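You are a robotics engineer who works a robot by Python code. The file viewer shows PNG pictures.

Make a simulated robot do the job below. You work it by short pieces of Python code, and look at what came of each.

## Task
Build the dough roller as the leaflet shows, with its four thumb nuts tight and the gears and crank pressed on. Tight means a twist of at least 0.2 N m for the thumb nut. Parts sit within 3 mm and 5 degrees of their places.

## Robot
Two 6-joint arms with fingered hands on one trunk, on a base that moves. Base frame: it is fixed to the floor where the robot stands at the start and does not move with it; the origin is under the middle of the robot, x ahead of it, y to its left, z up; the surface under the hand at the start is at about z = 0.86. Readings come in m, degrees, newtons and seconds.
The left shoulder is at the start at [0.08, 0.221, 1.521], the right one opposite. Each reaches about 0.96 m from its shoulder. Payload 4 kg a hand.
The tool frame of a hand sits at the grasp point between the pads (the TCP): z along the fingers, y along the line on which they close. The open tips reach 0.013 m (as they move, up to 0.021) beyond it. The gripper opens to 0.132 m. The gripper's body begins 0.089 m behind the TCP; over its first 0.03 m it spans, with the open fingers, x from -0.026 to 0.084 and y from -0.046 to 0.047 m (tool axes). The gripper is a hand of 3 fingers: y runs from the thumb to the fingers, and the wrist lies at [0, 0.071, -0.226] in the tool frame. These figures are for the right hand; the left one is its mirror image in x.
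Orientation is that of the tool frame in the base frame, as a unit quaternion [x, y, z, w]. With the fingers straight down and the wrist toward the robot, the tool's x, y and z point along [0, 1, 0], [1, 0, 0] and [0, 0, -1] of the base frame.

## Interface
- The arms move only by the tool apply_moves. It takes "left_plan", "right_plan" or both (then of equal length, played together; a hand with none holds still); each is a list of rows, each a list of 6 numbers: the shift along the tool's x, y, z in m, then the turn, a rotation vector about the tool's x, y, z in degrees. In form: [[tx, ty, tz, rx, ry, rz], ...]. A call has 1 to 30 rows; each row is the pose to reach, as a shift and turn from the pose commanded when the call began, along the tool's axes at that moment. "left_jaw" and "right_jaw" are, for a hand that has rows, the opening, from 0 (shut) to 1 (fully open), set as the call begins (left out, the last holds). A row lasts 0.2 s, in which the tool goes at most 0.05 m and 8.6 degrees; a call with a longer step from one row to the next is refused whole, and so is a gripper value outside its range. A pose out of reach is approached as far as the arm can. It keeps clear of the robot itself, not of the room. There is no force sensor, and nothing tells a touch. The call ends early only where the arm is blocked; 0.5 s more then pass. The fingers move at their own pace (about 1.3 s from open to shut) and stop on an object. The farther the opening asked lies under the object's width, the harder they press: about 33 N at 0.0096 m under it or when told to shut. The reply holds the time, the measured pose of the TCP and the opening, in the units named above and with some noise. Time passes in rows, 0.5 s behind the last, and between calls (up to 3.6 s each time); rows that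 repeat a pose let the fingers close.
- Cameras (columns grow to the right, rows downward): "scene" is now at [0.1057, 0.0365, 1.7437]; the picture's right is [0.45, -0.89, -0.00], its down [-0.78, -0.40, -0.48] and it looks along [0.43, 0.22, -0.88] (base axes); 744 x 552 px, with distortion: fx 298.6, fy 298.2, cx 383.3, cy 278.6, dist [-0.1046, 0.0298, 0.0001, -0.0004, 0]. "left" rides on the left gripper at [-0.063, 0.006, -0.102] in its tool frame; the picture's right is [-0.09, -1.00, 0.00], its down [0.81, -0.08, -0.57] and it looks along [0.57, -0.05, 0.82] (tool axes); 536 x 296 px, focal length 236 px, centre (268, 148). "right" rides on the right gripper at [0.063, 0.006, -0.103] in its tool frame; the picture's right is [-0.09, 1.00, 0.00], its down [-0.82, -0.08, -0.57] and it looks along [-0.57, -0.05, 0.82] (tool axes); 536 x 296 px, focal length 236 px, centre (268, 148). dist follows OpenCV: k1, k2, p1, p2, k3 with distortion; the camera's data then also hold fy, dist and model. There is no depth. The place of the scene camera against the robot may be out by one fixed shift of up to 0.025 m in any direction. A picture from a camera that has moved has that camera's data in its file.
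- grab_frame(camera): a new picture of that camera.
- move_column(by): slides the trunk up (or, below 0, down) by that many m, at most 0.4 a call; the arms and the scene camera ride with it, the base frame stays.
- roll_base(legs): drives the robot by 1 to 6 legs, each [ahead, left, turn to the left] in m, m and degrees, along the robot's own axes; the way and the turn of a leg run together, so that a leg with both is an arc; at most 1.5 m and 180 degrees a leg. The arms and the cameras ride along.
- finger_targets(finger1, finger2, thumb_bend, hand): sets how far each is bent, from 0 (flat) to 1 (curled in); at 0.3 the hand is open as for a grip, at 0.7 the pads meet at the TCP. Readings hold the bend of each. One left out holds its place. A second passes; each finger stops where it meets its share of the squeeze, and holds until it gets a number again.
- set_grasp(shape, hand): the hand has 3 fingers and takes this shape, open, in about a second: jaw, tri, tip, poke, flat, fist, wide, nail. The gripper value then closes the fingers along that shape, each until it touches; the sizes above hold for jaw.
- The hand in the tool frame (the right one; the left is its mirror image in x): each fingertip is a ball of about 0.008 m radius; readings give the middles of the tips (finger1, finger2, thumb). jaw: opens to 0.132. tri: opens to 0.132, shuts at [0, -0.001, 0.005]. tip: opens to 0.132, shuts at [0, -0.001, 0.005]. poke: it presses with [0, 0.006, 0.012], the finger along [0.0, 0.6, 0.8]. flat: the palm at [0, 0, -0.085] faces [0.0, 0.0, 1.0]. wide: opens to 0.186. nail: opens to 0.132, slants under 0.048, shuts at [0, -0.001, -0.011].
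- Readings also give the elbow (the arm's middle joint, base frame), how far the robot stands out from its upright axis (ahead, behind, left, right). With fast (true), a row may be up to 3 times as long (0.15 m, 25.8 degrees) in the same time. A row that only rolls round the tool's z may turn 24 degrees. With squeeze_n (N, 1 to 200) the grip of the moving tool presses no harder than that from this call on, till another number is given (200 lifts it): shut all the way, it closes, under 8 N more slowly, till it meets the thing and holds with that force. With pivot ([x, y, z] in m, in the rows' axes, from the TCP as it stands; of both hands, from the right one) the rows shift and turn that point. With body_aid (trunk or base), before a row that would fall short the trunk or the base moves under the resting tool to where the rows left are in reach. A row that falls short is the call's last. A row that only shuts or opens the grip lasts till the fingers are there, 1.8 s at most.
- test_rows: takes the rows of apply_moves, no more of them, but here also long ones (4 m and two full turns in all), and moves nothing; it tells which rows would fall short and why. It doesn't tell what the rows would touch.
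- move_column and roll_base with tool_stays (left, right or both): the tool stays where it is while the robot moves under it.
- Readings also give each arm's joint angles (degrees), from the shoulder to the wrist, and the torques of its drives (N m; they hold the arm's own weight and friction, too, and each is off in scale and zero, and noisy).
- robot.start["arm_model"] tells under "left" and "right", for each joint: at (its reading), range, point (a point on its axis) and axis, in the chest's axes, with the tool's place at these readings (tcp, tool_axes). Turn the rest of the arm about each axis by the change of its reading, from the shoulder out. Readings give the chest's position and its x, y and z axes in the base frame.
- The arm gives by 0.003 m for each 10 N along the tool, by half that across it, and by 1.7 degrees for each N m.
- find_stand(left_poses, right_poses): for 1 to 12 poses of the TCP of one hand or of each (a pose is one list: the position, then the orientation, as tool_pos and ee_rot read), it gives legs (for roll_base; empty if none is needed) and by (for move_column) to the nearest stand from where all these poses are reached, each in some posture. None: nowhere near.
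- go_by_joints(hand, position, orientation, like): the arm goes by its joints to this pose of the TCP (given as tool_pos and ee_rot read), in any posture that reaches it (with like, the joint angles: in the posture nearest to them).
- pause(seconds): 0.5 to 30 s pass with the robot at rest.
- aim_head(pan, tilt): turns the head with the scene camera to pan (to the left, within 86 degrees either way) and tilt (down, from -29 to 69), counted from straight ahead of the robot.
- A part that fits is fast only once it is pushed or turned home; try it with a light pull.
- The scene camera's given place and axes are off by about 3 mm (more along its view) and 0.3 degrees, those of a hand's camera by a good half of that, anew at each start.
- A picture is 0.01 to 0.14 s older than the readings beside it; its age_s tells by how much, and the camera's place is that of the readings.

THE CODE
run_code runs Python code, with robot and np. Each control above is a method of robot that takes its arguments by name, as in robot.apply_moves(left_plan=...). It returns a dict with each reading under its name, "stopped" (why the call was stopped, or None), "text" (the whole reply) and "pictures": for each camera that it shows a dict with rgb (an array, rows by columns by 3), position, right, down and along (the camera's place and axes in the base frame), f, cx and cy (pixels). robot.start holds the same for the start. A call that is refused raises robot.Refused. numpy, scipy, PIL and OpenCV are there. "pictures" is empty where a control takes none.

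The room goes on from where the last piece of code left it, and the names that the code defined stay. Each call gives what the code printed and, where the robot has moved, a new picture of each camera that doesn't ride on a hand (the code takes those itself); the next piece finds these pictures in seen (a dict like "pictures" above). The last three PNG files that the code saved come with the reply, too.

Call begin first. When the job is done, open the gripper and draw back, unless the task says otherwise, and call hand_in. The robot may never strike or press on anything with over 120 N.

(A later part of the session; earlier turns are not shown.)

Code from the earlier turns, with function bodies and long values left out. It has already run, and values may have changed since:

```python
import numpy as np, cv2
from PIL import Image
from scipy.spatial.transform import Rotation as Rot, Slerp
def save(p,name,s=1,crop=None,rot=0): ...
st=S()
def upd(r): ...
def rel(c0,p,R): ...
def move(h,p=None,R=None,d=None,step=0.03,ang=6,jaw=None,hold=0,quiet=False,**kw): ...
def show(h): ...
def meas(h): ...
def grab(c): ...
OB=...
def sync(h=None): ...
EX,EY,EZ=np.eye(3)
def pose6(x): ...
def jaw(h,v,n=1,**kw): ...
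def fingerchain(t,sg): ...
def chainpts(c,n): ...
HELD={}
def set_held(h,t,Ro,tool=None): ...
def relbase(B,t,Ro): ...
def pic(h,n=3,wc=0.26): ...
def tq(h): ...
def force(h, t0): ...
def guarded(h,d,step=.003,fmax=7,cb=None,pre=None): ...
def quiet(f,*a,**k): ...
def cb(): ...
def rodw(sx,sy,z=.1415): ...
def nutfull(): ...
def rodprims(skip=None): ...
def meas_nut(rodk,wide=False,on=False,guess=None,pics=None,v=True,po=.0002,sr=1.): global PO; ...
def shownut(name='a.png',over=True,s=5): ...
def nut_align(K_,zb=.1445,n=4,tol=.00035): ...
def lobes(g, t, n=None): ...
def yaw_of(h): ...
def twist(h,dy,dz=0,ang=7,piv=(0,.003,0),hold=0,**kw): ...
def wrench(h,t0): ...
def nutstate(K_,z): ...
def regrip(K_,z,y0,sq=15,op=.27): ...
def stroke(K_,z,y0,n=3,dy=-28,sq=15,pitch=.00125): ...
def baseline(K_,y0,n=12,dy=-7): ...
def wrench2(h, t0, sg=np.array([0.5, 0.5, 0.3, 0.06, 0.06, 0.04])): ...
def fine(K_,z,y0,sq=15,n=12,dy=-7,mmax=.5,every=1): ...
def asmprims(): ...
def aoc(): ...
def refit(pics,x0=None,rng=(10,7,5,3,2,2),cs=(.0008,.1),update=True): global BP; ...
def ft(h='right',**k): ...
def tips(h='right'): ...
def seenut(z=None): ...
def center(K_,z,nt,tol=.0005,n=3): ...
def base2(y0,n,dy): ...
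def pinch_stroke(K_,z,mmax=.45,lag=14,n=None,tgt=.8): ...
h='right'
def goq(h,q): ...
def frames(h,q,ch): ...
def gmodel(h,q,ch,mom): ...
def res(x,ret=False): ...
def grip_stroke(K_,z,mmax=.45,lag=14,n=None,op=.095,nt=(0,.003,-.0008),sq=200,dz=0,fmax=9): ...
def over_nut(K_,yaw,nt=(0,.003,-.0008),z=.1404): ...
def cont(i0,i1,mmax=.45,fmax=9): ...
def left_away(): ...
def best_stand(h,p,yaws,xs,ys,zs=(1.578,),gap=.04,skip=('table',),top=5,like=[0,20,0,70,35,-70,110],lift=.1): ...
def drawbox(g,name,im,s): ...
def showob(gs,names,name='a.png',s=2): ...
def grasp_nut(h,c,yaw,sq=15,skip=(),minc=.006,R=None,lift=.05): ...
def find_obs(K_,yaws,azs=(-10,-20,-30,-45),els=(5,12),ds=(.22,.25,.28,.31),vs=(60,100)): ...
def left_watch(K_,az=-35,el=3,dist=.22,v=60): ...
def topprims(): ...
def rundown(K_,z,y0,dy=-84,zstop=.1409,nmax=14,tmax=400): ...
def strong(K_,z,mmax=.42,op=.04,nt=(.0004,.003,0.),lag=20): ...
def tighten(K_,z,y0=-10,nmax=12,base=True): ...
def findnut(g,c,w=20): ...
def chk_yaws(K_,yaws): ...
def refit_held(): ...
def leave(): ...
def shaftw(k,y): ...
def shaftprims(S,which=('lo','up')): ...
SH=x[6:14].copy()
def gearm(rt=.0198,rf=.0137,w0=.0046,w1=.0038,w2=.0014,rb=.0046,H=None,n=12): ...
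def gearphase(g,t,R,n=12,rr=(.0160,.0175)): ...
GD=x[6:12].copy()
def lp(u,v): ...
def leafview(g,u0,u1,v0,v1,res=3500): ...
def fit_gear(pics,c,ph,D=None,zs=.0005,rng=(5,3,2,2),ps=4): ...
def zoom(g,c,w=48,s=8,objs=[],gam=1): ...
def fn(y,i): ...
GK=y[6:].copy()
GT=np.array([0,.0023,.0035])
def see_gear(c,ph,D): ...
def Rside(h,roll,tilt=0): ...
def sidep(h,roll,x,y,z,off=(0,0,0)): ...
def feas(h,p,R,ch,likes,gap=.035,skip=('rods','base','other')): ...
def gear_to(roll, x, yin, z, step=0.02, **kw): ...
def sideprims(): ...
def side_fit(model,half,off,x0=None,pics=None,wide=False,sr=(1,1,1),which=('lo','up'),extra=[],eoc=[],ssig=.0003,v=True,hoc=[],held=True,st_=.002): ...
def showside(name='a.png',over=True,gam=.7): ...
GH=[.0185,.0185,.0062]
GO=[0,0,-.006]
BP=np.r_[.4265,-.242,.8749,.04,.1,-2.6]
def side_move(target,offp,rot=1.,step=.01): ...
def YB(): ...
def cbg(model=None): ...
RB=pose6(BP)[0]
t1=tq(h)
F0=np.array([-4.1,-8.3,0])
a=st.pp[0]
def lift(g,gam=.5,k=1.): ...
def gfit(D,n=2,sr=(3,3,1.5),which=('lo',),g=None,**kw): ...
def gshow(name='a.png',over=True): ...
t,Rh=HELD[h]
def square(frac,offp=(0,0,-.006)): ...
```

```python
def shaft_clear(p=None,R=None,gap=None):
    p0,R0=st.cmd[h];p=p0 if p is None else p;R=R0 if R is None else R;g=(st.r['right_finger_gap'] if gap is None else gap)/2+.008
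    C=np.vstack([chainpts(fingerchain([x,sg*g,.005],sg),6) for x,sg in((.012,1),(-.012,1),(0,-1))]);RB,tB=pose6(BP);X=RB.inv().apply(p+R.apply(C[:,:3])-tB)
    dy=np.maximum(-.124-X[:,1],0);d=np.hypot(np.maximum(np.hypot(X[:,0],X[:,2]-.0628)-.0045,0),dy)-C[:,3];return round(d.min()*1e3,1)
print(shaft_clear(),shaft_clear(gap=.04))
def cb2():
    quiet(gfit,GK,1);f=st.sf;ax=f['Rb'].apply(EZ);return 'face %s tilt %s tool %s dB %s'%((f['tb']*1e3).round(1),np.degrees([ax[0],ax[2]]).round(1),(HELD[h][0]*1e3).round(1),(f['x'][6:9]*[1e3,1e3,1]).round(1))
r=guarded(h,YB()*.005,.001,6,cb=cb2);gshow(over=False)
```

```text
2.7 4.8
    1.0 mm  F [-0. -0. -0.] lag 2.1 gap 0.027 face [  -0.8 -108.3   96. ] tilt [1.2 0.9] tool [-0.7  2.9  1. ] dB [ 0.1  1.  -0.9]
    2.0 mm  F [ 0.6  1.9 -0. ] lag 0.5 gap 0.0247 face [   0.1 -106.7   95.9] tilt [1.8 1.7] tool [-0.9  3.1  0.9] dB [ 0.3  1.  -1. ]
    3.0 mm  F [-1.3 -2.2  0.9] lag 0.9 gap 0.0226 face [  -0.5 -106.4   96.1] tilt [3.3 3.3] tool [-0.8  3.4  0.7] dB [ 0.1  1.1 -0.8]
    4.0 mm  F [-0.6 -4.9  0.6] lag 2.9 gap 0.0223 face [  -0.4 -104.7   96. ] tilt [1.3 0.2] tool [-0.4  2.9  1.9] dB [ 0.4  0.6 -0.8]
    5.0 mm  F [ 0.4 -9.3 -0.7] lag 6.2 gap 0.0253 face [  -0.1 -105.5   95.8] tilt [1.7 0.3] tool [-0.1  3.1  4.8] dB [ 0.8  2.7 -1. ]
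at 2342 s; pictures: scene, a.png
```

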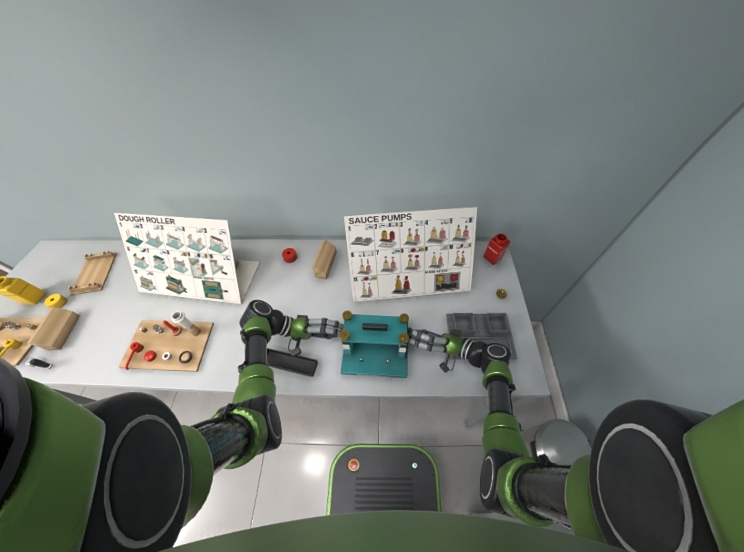

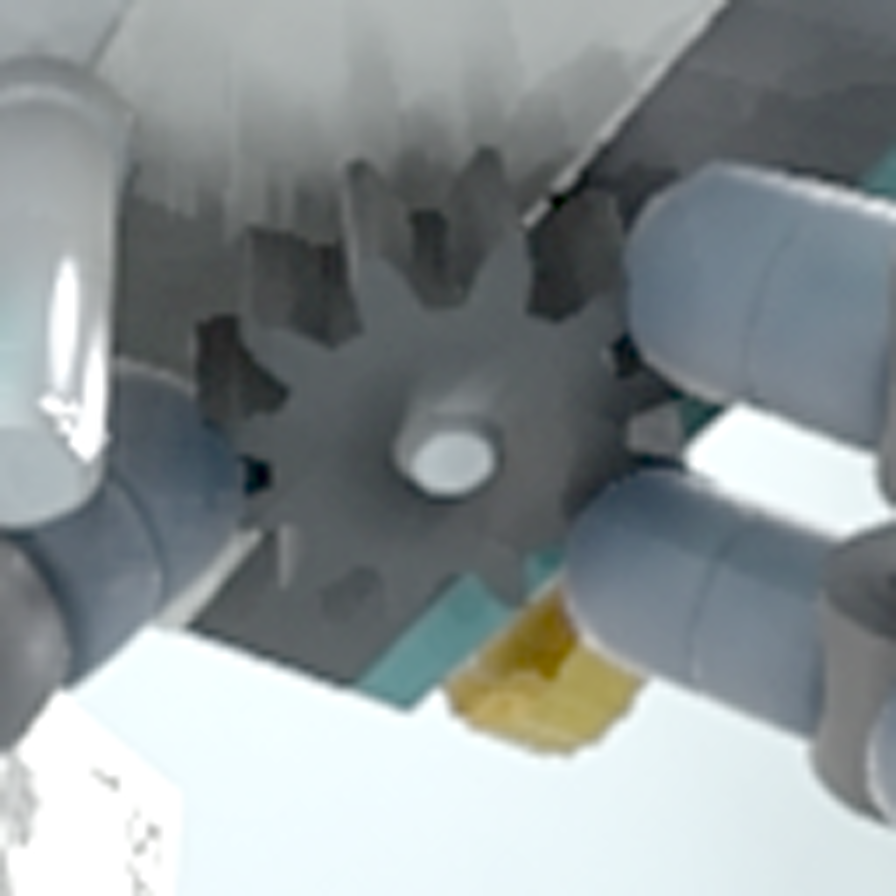

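```python
import inspect, os
def src(n):
    import re
    out=None
    for i in range(1,43):
        s=open(f'h{i}.py').read()
        m=list(re.finditer(r'^def %s\('%n,s,re.M))
        if m:
            a=m[-1].start();r=re.search(r'^\S',s[a+1:].split('\n',1)[1],re.M)
            first=s[a:].split('\n',1)
            out=first[0]+'\n'+(first[1][:r.start()] if r else first[1])
    return out
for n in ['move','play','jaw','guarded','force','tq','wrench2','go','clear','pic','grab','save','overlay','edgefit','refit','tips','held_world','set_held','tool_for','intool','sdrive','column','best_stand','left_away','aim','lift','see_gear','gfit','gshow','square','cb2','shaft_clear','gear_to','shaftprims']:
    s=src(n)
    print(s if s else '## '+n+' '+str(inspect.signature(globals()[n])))
```

```text
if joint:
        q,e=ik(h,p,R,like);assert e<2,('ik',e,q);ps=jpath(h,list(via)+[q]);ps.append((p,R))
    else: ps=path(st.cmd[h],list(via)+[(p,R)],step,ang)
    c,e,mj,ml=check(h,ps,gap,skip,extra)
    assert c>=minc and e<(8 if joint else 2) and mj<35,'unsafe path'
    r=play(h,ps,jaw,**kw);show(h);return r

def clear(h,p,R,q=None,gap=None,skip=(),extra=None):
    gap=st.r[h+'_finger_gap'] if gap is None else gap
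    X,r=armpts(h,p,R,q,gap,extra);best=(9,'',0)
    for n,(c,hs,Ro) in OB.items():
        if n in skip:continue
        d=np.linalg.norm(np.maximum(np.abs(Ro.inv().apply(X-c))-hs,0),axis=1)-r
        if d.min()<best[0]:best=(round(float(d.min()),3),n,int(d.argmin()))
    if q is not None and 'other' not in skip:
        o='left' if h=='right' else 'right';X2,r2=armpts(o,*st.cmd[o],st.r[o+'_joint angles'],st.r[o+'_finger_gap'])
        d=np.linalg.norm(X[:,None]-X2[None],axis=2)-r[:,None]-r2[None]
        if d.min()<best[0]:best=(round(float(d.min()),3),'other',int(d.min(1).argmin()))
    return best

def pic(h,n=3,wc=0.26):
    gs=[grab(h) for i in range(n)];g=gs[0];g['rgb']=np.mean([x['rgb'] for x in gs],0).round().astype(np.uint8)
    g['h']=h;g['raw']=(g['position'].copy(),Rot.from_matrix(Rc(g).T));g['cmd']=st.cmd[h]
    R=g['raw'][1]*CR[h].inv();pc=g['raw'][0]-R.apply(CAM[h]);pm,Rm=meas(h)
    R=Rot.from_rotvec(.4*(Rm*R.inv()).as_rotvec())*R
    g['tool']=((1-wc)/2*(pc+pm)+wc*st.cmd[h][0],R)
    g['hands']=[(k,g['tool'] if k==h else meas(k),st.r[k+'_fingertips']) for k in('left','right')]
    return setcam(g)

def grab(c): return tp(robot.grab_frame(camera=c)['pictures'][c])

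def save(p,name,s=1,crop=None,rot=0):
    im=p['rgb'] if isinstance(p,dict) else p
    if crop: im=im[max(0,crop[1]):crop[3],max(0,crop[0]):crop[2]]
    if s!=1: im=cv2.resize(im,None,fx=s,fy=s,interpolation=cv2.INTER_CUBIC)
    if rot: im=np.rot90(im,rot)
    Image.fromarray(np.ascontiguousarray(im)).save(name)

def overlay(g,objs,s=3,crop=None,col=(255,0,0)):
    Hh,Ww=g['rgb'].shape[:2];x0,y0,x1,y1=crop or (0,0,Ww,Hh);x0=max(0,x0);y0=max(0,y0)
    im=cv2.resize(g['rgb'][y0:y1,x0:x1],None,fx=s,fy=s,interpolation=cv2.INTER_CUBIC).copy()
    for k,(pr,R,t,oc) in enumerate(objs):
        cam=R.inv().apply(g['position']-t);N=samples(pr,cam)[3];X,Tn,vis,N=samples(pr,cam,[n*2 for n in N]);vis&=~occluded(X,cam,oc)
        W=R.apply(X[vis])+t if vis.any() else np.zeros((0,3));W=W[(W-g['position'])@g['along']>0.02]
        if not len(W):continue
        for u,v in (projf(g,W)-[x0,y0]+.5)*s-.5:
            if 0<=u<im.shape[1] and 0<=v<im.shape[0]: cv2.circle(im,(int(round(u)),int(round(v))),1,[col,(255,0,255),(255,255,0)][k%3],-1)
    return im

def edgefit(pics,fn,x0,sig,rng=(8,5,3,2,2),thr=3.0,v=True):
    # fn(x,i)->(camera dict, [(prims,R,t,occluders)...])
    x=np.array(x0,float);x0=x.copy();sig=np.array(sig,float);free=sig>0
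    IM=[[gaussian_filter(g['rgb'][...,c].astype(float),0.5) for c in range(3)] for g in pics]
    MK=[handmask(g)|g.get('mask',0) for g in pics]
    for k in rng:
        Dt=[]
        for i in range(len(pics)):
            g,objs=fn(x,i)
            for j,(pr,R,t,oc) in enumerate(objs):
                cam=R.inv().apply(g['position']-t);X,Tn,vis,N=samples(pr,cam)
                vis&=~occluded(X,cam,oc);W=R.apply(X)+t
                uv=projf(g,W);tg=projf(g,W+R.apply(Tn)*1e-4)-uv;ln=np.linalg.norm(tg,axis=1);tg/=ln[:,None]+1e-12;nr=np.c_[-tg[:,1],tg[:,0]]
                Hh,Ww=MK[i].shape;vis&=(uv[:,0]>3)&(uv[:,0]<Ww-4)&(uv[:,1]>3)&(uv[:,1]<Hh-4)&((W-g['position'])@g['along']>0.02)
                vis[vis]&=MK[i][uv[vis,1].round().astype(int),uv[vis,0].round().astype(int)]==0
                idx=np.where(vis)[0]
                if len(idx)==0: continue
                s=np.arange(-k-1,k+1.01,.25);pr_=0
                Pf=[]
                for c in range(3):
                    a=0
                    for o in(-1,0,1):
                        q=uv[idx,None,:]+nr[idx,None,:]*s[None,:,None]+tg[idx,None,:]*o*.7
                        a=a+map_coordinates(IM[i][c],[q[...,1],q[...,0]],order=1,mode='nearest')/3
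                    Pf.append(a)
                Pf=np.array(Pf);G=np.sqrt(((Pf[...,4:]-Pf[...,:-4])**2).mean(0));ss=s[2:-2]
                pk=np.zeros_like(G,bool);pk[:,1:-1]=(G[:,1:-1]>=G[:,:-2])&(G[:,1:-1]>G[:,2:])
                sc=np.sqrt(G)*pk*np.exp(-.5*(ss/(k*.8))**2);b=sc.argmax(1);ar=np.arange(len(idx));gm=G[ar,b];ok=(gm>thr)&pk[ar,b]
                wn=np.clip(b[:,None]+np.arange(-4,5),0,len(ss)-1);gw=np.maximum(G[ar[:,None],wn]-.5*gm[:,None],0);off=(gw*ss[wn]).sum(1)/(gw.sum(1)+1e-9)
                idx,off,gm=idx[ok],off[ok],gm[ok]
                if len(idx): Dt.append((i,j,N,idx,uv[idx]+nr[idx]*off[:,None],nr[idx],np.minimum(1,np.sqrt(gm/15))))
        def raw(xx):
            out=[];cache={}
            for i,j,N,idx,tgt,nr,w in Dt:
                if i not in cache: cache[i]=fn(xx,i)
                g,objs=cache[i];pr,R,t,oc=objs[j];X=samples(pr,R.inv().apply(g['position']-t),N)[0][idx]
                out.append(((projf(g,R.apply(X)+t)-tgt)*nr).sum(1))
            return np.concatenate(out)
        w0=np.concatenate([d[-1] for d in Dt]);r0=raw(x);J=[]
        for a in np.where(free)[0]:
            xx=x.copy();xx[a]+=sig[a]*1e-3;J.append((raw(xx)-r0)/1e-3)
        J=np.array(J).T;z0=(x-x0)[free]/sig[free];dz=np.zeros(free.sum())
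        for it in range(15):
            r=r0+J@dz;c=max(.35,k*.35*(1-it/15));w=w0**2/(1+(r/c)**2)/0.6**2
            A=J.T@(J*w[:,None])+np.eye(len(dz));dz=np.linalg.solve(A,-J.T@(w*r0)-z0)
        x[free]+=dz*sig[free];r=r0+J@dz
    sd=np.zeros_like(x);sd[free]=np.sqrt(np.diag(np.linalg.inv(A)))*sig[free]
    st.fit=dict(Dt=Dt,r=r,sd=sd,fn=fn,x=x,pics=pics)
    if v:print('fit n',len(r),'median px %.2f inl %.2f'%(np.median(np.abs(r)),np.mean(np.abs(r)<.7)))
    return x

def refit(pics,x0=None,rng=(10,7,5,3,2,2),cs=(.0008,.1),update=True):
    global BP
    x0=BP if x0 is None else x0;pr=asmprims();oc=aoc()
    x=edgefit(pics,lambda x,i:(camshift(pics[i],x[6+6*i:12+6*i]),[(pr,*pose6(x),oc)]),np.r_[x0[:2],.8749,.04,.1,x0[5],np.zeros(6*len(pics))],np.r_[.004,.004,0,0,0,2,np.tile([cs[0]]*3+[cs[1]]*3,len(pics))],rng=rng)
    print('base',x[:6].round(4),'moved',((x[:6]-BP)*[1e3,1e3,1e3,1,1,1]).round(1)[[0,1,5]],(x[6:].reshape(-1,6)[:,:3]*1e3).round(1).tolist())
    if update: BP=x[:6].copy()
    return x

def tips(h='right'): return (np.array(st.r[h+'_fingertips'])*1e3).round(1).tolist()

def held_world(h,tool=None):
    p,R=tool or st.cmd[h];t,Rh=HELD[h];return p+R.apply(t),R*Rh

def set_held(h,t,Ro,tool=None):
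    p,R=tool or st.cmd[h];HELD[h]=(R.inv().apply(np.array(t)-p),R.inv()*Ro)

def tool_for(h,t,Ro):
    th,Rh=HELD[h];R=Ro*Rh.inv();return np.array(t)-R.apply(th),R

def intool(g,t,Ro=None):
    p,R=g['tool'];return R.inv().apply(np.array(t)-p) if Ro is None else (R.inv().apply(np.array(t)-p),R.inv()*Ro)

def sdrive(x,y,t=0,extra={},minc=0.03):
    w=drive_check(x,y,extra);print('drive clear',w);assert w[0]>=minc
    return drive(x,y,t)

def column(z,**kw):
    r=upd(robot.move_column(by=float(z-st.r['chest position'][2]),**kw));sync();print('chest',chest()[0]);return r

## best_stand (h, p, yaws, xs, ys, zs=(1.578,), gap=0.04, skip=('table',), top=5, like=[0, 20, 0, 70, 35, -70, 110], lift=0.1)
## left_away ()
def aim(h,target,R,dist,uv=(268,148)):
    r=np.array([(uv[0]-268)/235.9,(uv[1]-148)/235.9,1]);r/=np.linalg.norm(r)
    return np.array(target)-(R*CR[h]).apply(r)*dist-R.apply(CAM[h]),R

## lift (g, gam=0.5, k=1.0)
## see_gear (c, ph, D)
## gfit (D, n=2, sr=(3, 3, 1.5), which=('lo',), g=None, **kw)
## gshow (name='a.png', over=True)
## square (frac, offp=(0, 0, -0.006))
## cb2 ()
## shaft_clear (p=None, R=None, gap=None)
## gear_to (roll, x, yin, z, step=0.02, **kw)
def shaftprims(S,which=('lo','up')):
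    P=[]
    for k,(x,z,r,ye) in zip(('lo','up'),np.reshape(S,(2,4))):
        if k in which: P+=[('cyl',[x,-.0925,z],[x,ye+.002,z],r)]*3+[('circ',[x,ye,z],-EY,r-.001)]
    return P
at 2342 s; pictures: none, as the robot has not moved
```

```python
show()
gr=pic('right',3);gl=pic('left',3);gs=pic('scene',2)
from PIL import Image
for n,g in (('a',gr),('b',gl),('c',gs)):
    im=Image.fromarray(g['rgb'].astype(np.uint8));s=3 if n!='c' else 2
    im.resize((im.width*s,im.height*s),Image.BICUBIC).save(n+'.png')
print(OB.keys() if hasattr(OB,'keys') else OB)
print(GD,GK,GT,SH,BP)
```

```text
Traceback (most recent call last):
  File "code196", line 1, in <module>
    show()
    ~~~~^^
TypeError: show() missing 1 required positional argument: 'h'
at 2342 s; pictures: none, as the robot has not moved
```

```python
for n in ['move','play','jaw','guarded','force','tq','wrench2','go']:
    s=src(n); print(s)
gr=pic('right',3);gl=pic('left',3);gs=grab('scene')
save(gr,'a.png',3);save(gl,'b.png',3);save(gs,'c.png',2)
print(list(OB.keys()))
print(GD,GK,GT,SH,BP)
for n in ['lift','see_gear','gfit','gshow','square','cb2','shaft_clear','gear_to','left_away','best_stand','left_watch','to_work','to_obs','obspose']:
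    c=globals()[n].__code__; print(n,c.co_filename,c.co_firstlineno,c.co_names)
```

```text
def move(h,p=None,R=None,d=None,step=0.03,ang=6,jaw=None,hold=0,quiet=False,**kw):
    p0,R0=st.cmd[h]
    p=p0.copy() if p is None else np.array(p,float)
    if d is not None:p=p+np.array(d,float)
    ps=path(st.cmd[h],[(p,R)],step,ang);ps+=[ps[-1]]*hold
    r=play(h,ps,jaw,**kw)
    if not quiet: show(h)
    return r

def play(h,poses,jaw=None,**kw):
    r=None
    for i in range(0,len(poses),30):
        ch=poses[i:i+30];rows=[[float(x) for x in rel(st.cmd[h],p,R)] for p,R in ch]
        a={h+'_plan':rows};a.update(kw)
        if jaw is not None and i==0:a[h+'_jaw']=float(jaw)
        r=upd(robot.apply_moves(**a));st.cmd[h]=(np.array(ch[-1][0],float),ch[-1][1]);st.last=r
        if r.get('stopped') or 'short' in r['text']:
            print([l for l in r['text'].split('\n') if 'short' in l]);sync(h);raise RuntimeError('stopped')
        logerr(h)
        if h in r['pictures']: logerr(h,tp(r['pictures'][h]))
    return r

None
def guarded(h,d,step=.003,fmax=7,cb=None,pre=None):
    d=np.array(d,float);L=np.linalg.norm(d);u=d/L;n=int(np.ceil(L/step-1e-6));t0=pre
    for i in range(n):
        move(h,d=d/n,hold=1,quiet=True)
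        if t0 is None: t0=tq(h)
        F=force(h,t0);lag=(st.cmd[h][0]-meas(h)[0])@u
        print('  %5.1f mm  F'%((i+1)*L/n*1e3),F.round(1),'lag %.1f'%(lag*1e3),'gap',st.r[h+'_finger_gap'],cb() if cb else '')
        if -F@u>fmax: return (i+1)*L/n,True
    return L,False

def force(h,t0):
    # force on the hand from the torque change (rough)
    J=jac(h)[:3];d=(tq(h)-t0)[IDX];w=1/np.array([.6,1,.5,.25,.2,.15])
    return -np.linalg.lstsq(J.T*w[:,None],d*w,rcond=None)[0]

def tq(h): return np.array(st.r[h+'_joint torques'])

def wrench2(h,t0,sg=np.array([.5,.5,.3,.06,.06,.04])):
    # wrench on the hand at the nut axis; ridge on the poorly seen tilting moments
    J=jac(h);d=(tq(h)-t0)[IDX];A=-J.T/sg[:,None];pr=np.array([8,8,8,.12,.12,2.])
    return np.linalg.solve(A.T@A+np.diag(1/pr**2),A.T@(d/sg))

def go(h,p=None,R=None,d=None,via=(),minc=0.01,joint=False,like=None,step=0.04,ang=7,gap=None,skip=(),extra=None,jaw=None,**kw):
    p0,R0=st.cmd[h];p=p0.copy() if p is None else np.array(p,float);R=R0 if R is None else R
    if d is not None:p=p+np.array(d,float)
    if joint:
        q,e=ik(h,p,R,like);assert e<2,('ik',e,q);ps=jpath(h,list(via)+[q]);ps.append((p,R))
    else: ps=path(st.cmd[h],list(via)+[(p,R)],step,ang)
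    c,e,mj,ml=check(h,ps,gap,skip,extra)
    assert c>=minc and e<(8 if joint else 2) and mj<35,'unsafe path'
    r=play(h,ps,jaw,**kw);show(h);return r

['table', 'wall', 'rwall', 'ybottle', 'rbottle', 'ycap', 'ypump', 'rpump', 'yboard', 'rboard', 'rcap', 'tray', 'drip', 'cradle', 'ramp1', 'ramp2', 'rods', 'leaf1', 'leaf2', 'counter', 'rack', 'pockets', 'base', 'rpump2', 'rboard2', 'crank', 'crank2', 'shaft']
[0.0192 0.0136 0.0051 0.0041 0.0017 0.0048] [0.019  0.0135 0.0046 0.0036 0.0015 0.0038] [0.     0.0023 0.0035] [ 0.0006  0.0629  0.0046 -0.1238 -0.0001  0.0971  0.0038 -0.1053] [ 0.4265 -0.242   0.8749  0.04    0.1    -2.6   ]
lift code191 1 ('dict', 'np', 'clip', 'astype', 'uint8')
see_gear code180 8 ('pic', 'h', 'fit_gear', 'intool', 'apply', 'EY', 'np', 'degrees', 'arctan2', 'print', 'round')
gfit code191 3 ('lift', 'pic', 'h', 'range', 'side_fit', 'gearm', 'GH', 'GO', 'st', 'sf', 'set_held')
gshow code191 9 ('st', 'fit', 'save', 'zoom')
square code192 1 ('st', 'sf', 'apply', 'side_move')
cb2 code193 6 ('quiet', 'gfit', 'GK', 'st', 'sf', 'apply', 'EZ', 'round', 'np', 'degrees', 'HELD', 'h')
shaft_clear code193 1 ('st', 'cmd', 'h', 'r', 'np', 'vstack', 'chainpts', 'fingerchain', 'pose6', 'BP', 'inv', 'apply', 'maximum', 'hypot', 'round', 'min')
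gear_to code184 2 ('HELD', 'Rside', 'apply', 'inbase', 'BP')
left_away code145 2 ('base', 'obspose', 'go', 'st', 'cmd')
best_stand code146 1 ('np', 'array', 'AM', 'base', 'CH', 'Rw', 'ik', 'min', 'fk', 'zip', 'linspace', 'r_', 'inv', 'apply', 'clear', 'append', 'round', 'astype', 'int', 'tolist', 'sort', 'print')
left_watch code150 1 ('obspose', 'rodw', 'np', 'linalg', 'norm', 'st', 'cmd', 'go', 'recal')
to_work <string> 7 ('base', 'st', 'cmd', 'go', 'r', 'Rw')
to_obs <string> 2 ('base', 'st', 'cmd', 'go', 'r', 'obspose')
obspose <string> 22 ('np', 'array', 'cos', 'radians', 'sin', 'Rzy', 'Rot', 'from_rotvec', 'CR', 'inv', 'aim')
at 2342 s; pictures: a.png, b.png, c.png
```

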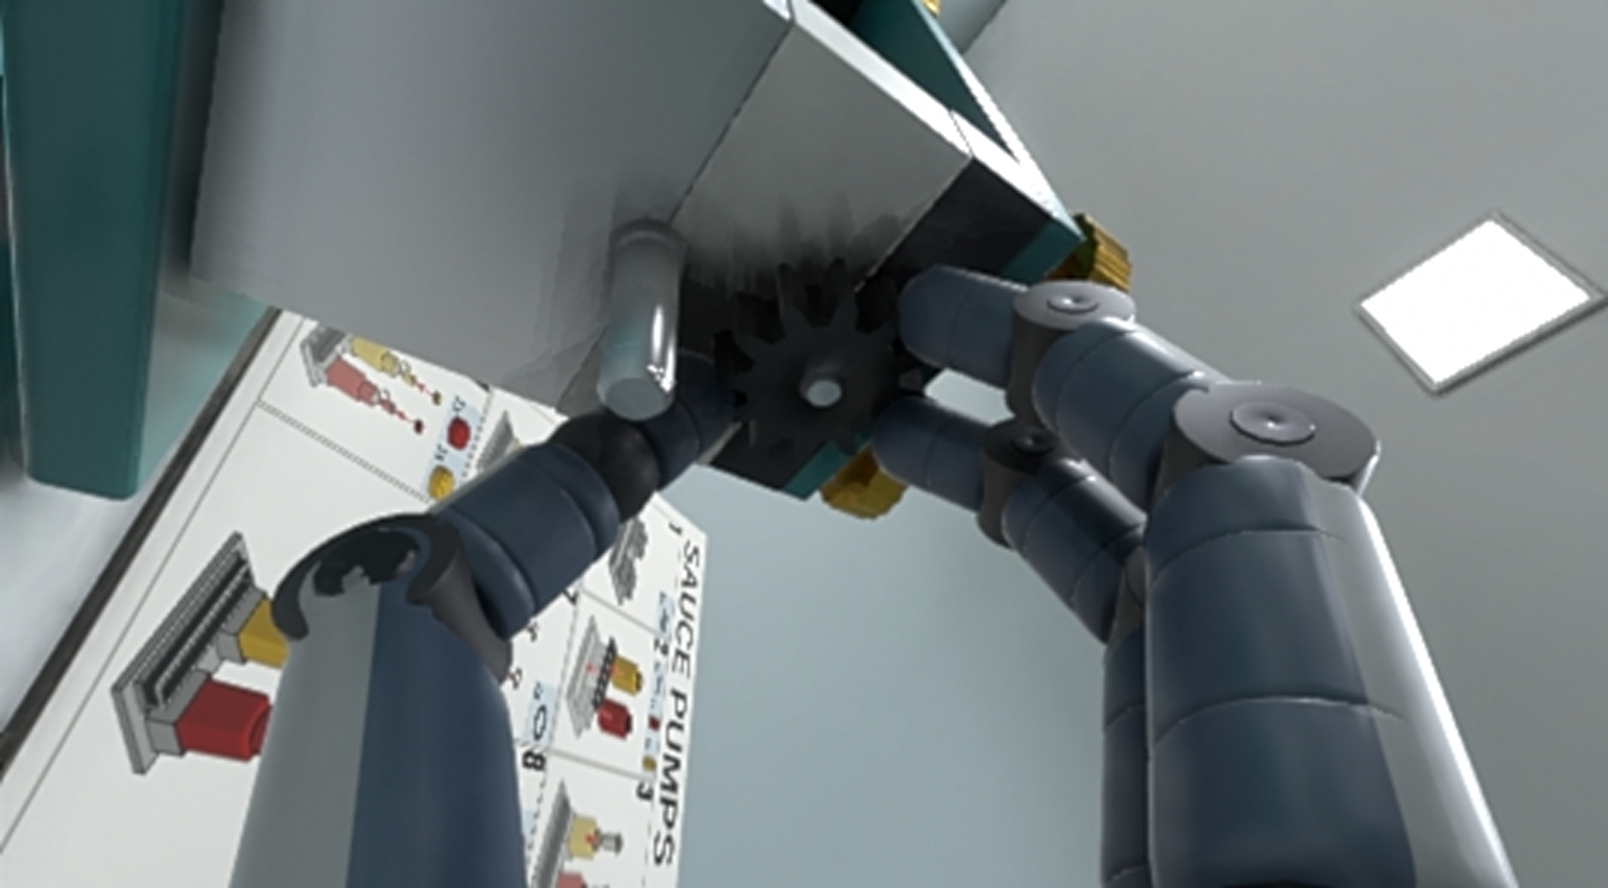

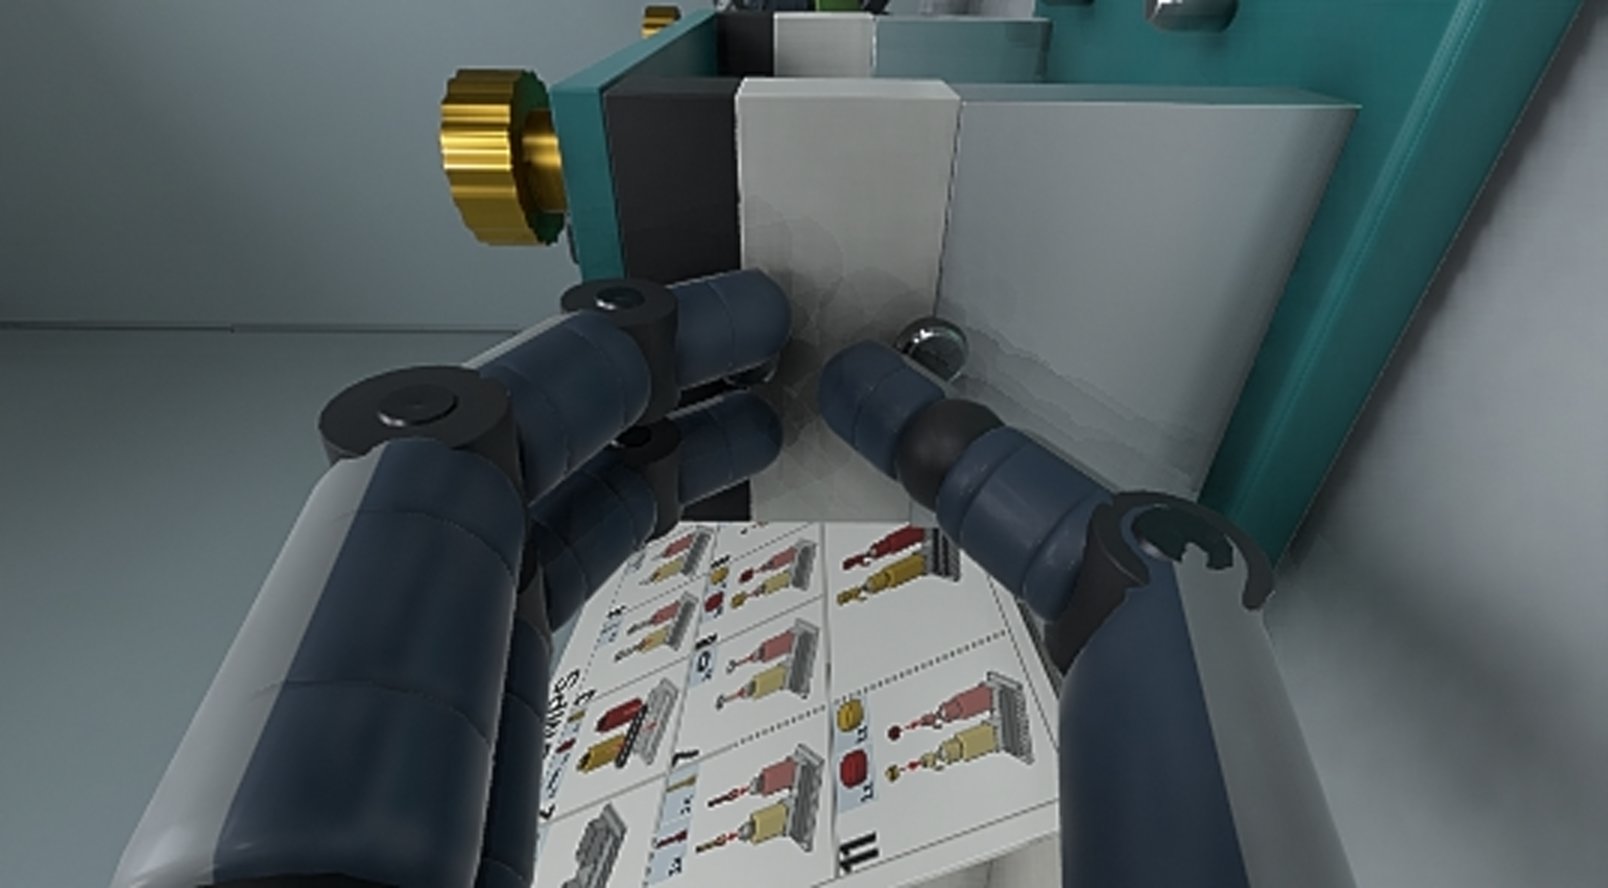

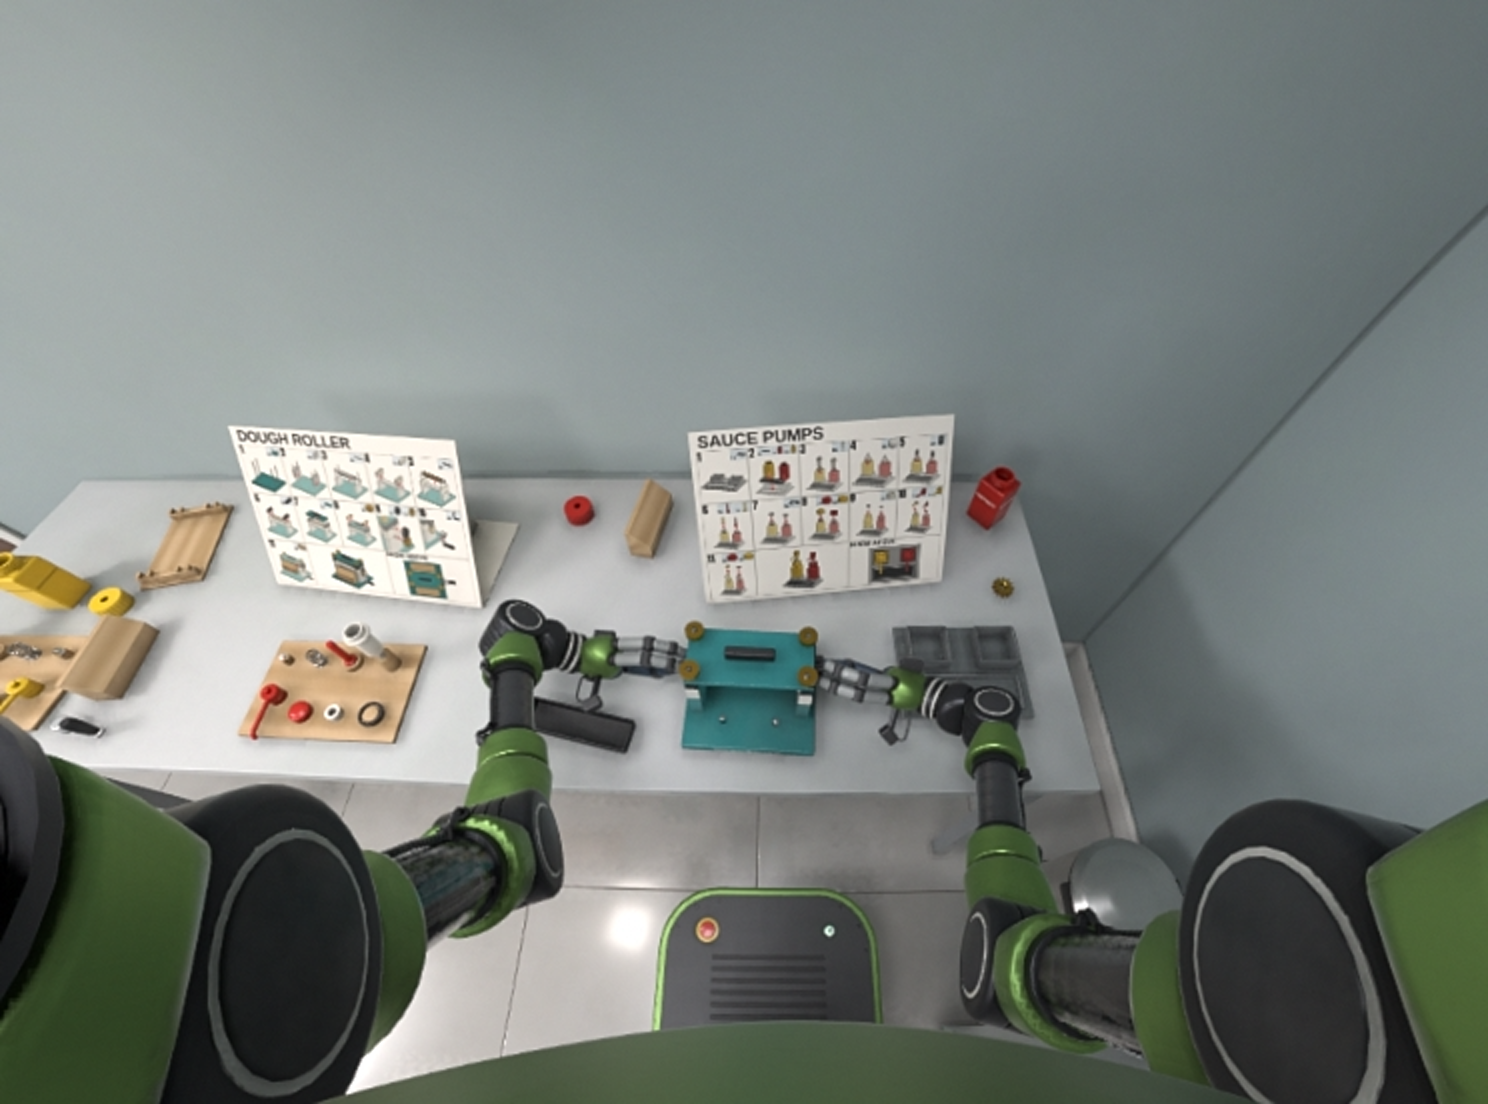

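```python
print(st.r['right_finger_gap'],tips('right'),shaft_clear())
p,R=st.cmd['right']
for gp in (.033,.036,.04):
    print(gp,[shaft_clear(p-YB()*d,R,gp) for d in (0,.005,.01,.02,.03,.04)])
print(relbase(BP,p) if 'relbase' in globals() else '')
```

```text
0.0253 [[12.8, 23.8, 6.4], [-12.6, 18.1, 4.2], [0.1, -21.5, 4.4]] 2.4
0.033 [np.float64(3.5), np.float64(3.5), np.float64(3.6), np.float64(4.7), np.float64(7.0), np.float64(11.0)]
0.036 [np.float64(4.0), np.float64(4.0), np.float64(4.1), np.float64(5.1), np.float64(7.1), np.float64(11.0)]
0.04 [np.float64(4.8), np.float64(4.8), np.float64(4.8), np.float64(5.6), np.float64(7.4), np.float64(11.1)]
Traceback (most recent call last):
  File "code198", line 5, in <module>
    print(relbase(BP,p) if 'relbase' in globals() else '')
          ~~~~~~~^^^^^^
TypeError: relbase() missing 1 required positional argument: 'Ro'
at 2342 s; pictures: none, as the robot has not moved
```

```python
jaw('right',.28,n=3)
print(st.r['right_finger_gap'],tips('right'))
move('right',d=-YB()*.035,step=.007,hold=1)
g=pic('right',3);save(g,'a.png',3)
```

```text
0.0378 [[12.0, 26.9, 4.7], [-11.9, 26.4, 5.4], [0.6, -28.1, 4.6]]
right pos [ 0.4214 -0.3818  0.9691] err mm [ 2.1 -2.3  0.7] deg [0.2 0.  0. ] gap 0.0372 q [20.2, -2.8, 0.0, 68.8, 77.0, -69.6, -150.5]
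at 2345 s; pictures: scene, a.png
```

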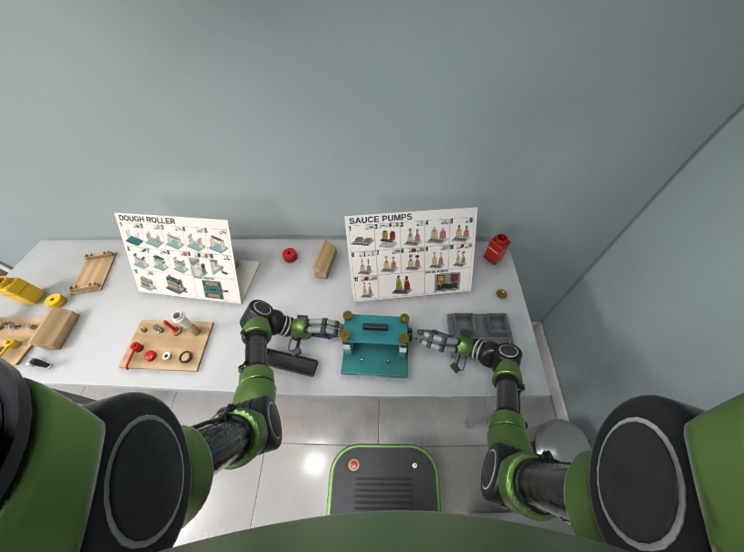

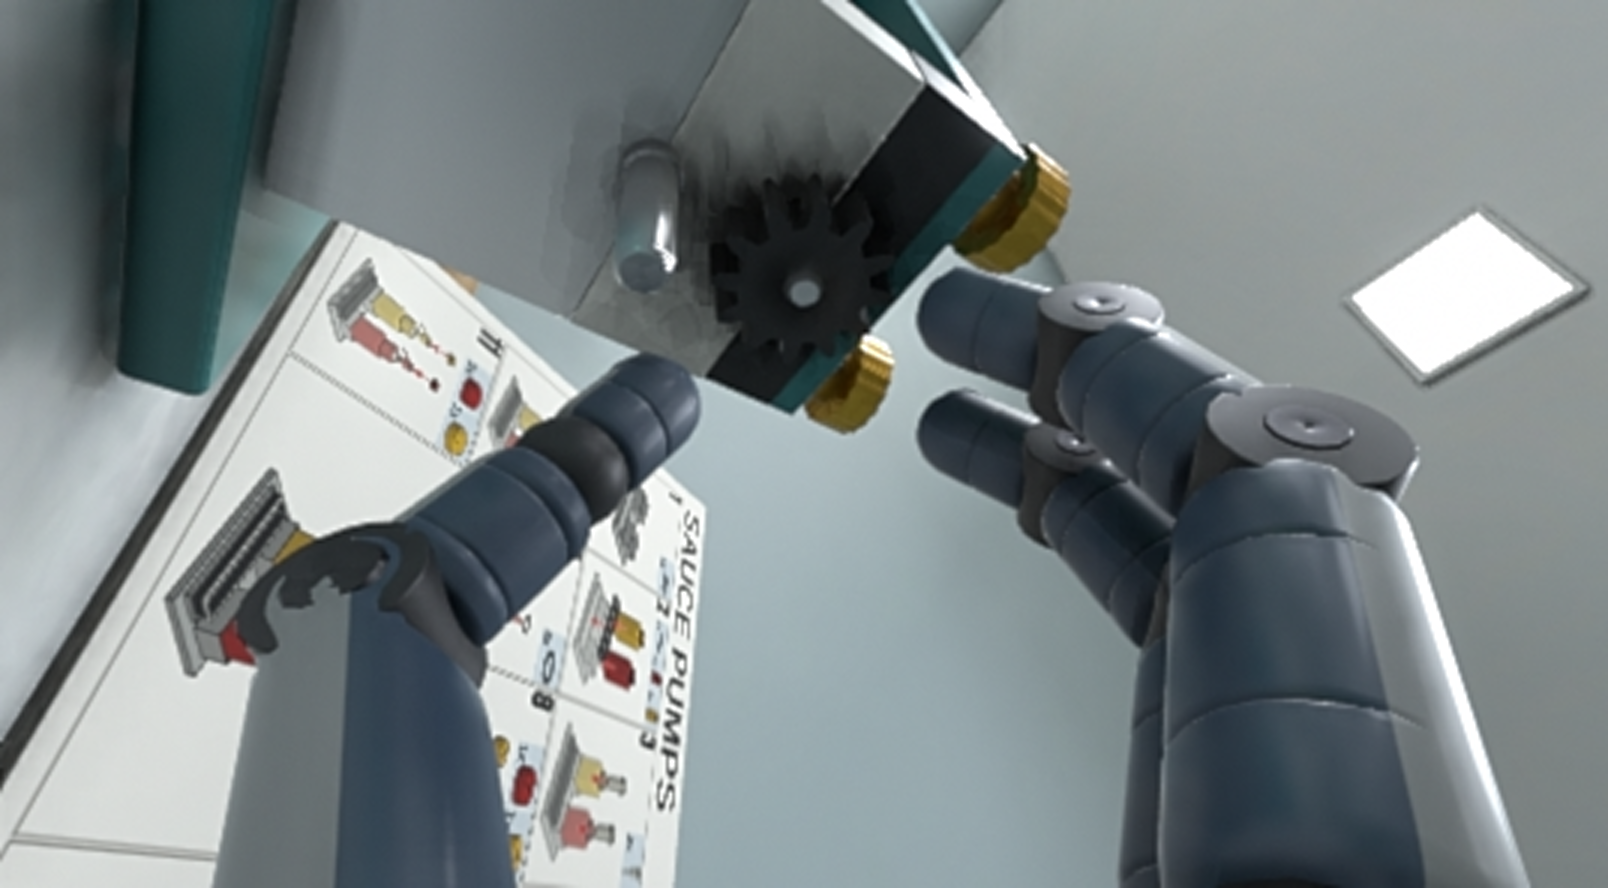

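```python
off=(0,.0033,.0135)
p,R=sidep('right',130,0,-.135,.097,off)
print([shaft_clear(*sidep('right',130,0,y,.097,off),.002) for y in(-.135,-.125,-.115,-.105,-.10)])
move('right',p,R,step=.01,ang=4,hold=1,jaw=.02,squeeze_n=20)
jaw('right',.02,n=3)
print(tips('right'))
g=pic('right',4);save(g,'a.png',3)
RB,tB=pose6(BP)
def gpose(x,y,z,ph,B=None):
    RB,tB=pose6(BP if B is None else B)
    # gear frame: z=-Y (outward), x=+X, y=+Z  -> x cross y = X cross Z = -Y ok
    R=RB*Rot.from_matrix(np.c_[[1,0,0],[0,0,1],[0,-1,0]])*Rot.from_euler('z',ph,degrees=True)
    return tB+RB.apply([x,y,z]),R
t,Rg=gpose(0,-.105,.097,0)
print('phase',gearphase(g,t,Rg))
save(zoom(lift(g),t,48,8,[]),'b.png')
```

```text
[np.float64(20.5), np.float64(15.0), np.float64(11.3), np.float64(8.5), np.float64(7.6)]
right pos [ 0.4234 -0.393   0.969 ] err mm [ 1.3 -2.5 -0.3] deg [ 0.3 -0.1 -0.2] gap 0.0047 q [20.7, -1.9, 0.0, 76.1, 63.7, -73.2, -146.6]
[[11.8, 10.0, 4.7], [-11.2, 10.0, 5.5], [-0.5, -11.4, 4.0]]
phase 8.098408236984747
at 2347 s; pictures: scene, a.png, b.png
```

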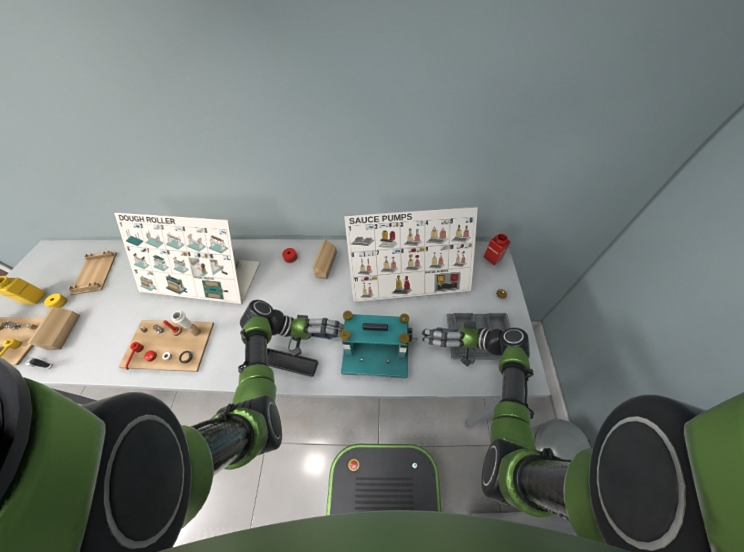

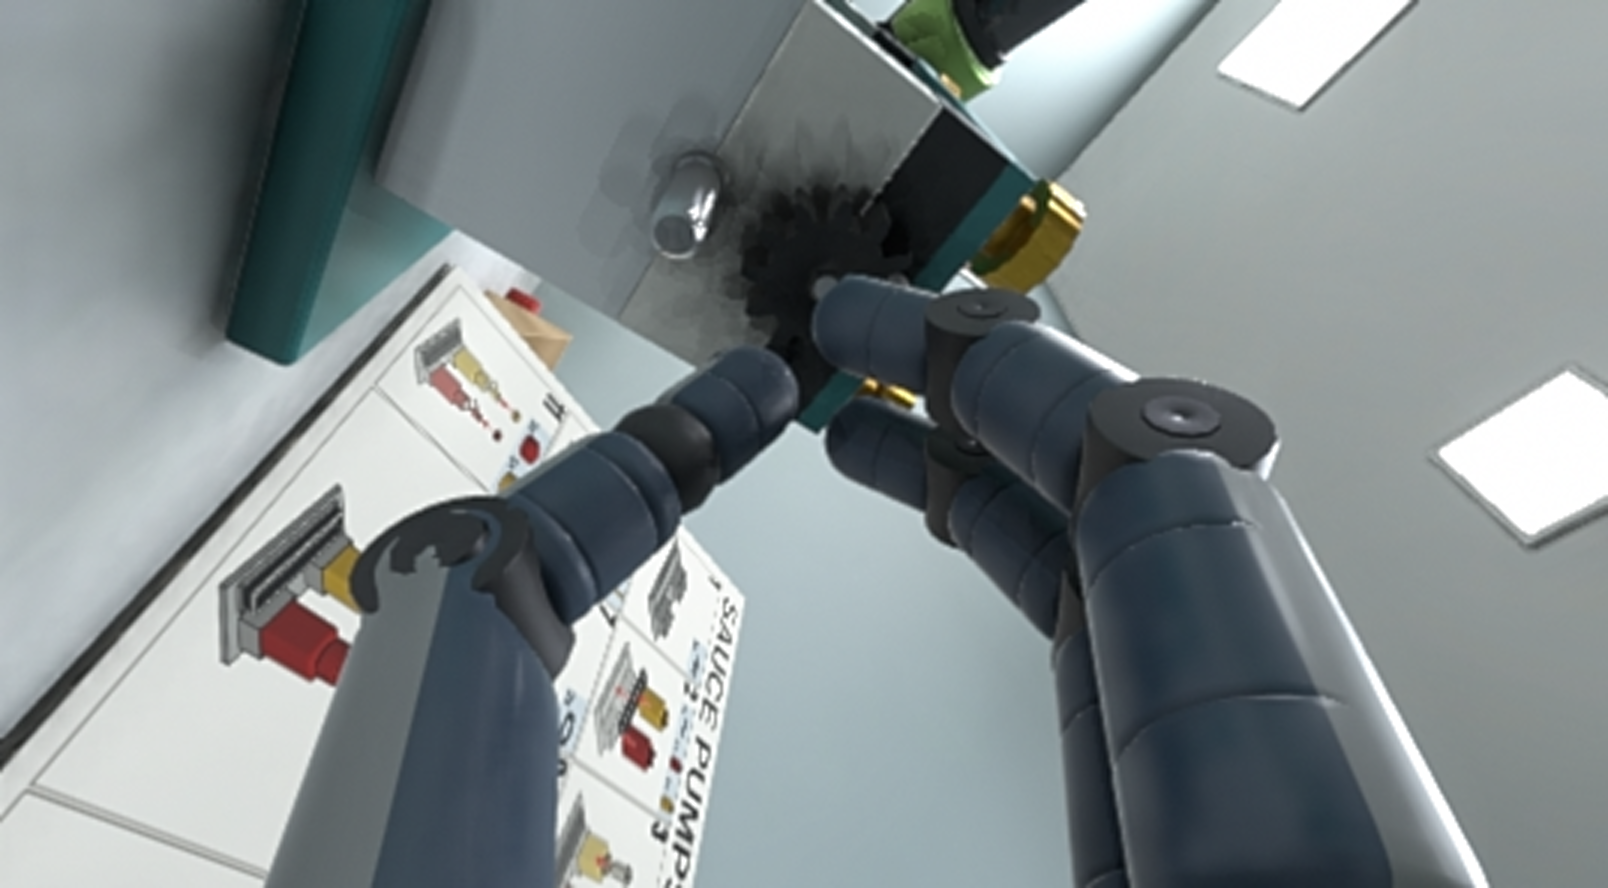

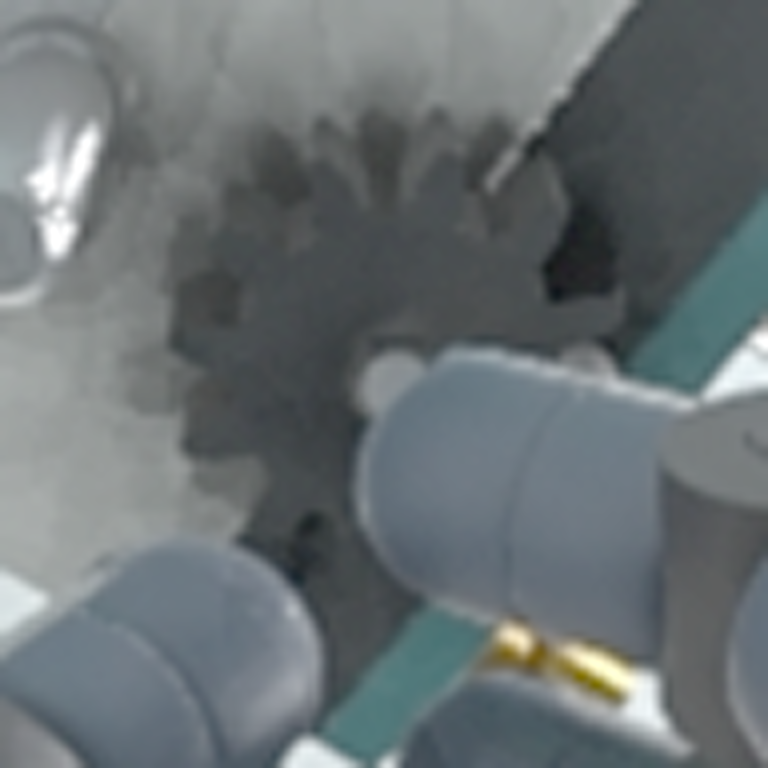

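```python
open('h43.py','w').write('''
def move2(dr,dl,hold=1):
    a={}
    for h,d in (('right',dr),('left',dl)):
        p,R=st.cmd[h];a[h+'_plan']=[[float(x) for x in rel(st.cmd[h],p+d,R)]]*(1+hold)
    r=upd(robot.apply_moves(**a));st.last=r
    if r.get('stopped') or 'short' in r['text']:
        print(r['text'][:400]);sync('right');sync('left');raise RuntimeError('stopped')
    for h,d in (('right',dr),('left',dl)): st.cmd[h]=(st.cmd[h][0]+d,st.cmd[h][1])
    return r
def pstate(t0r,t0l):
    RB,tB=pose6(BP);o=[]
    for h,t0 in (('right',t0r),('left',t0l)):
        p,R=meas(h);T=np.array(st.r[h+'_fingertips'])
        y=RB.inv().apply(p+R.apply(T.mean(0)+[0,0,.0087])-tB)[1]
        o.append((RB.inv().apply(force(h,t0)),y,T[:,2]))
    print('R F',o[0][0].round(1),'y %.1f'%(o[0][1]*1e3),(o[0][2]*1e3).round(1),'| L F',o[1][0].round(1),'y %.1f'%(o[1][1]*1e3),'| span %.1f'%((o[1][1]-o[0][1])*1e3),'gaps',st.r['right_finger_gap'],st.r['left_finger_gap'])
    return o
def gpose(x,y,z,ph,B=None):
    RB,tB=pose6(BP if B is None else B)
    R=RB*Rot.from_matrix(np.c_[[1,0,0],[0,0,1],[0,-1,0]])*Rot.from_euler('z',ph,degrees=True)
    return tB+RB.apply([x,y,z]),R
''');exec(open('h43.py').read())
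# left: back off 3 mm and come again 1 mm for a clean zero
move2(YB()*.010,YB()*.005);move2(YB()*.008,-YB()*.001);move2(YB()*.003,-YB()*.001)
t0r,t0l=tq('right'),tq('left')
for i in range(10):
    o=pstate(t0r,t0l)
    a=-o[0][0][1]<3;b=o[1][0][1]<3
    if not(a or b):break
    move2(YB()*.002*a,-YB()*.001*b)
g=pic('right',4);save(lift(g,.7),'a.png',3)
```

```text
R F [0. 0. 0.] y -115.8 [4.7 5.5 4. ] | L F [0. 0. 0.] y 92.7 | span 208.5 gaps 0.003 0.0059
R F [-0.5 -1.4  0.4] y -113.3 [4.7 5.5 4. ] | L F [ 0.2 -1.5  0. ] y 90.9 | span 204.2 gaps 0.003 0.0063
R F [ 0.2 -0.7 -0.2] y -111.2 [4.7 5.5 4. ] | L F [ 0.2 -1.4 -0.1] y 88.9 | span 200.1 gaps 0.003 0.0062
R F [ 0.1  0.1 -0.1] y -109.4 [4.7 5.5 4. ] | L F [ 0.  -1.4  0. ] y 88.9 | span 198.3 gaps 0.003 0.0067
R F [ 0. -0. -0.] y -107.5 [4.7 5.5 4. ] | L F [ 0.2  1.5 -0.5] y 89.0 | span 196.4 gaps 0.003 0.0058
R F [ 0.8 -0.3 -0.1] y -106.1 [4.7 5.5 4. ] | L F [-1.1  6.3  0.1] y 88.9 | span 195.0 gaps 0.003 0.0065
R F [-1.1 -6.1 -0.5] y -105.0 [4.7 5.5 4. ] | L F [-0.4  5.3 -1. ] y 88.9 | span 193.9 gaps 0.0025 0.0056
at 2353 s; pictures: scene, a.png
```

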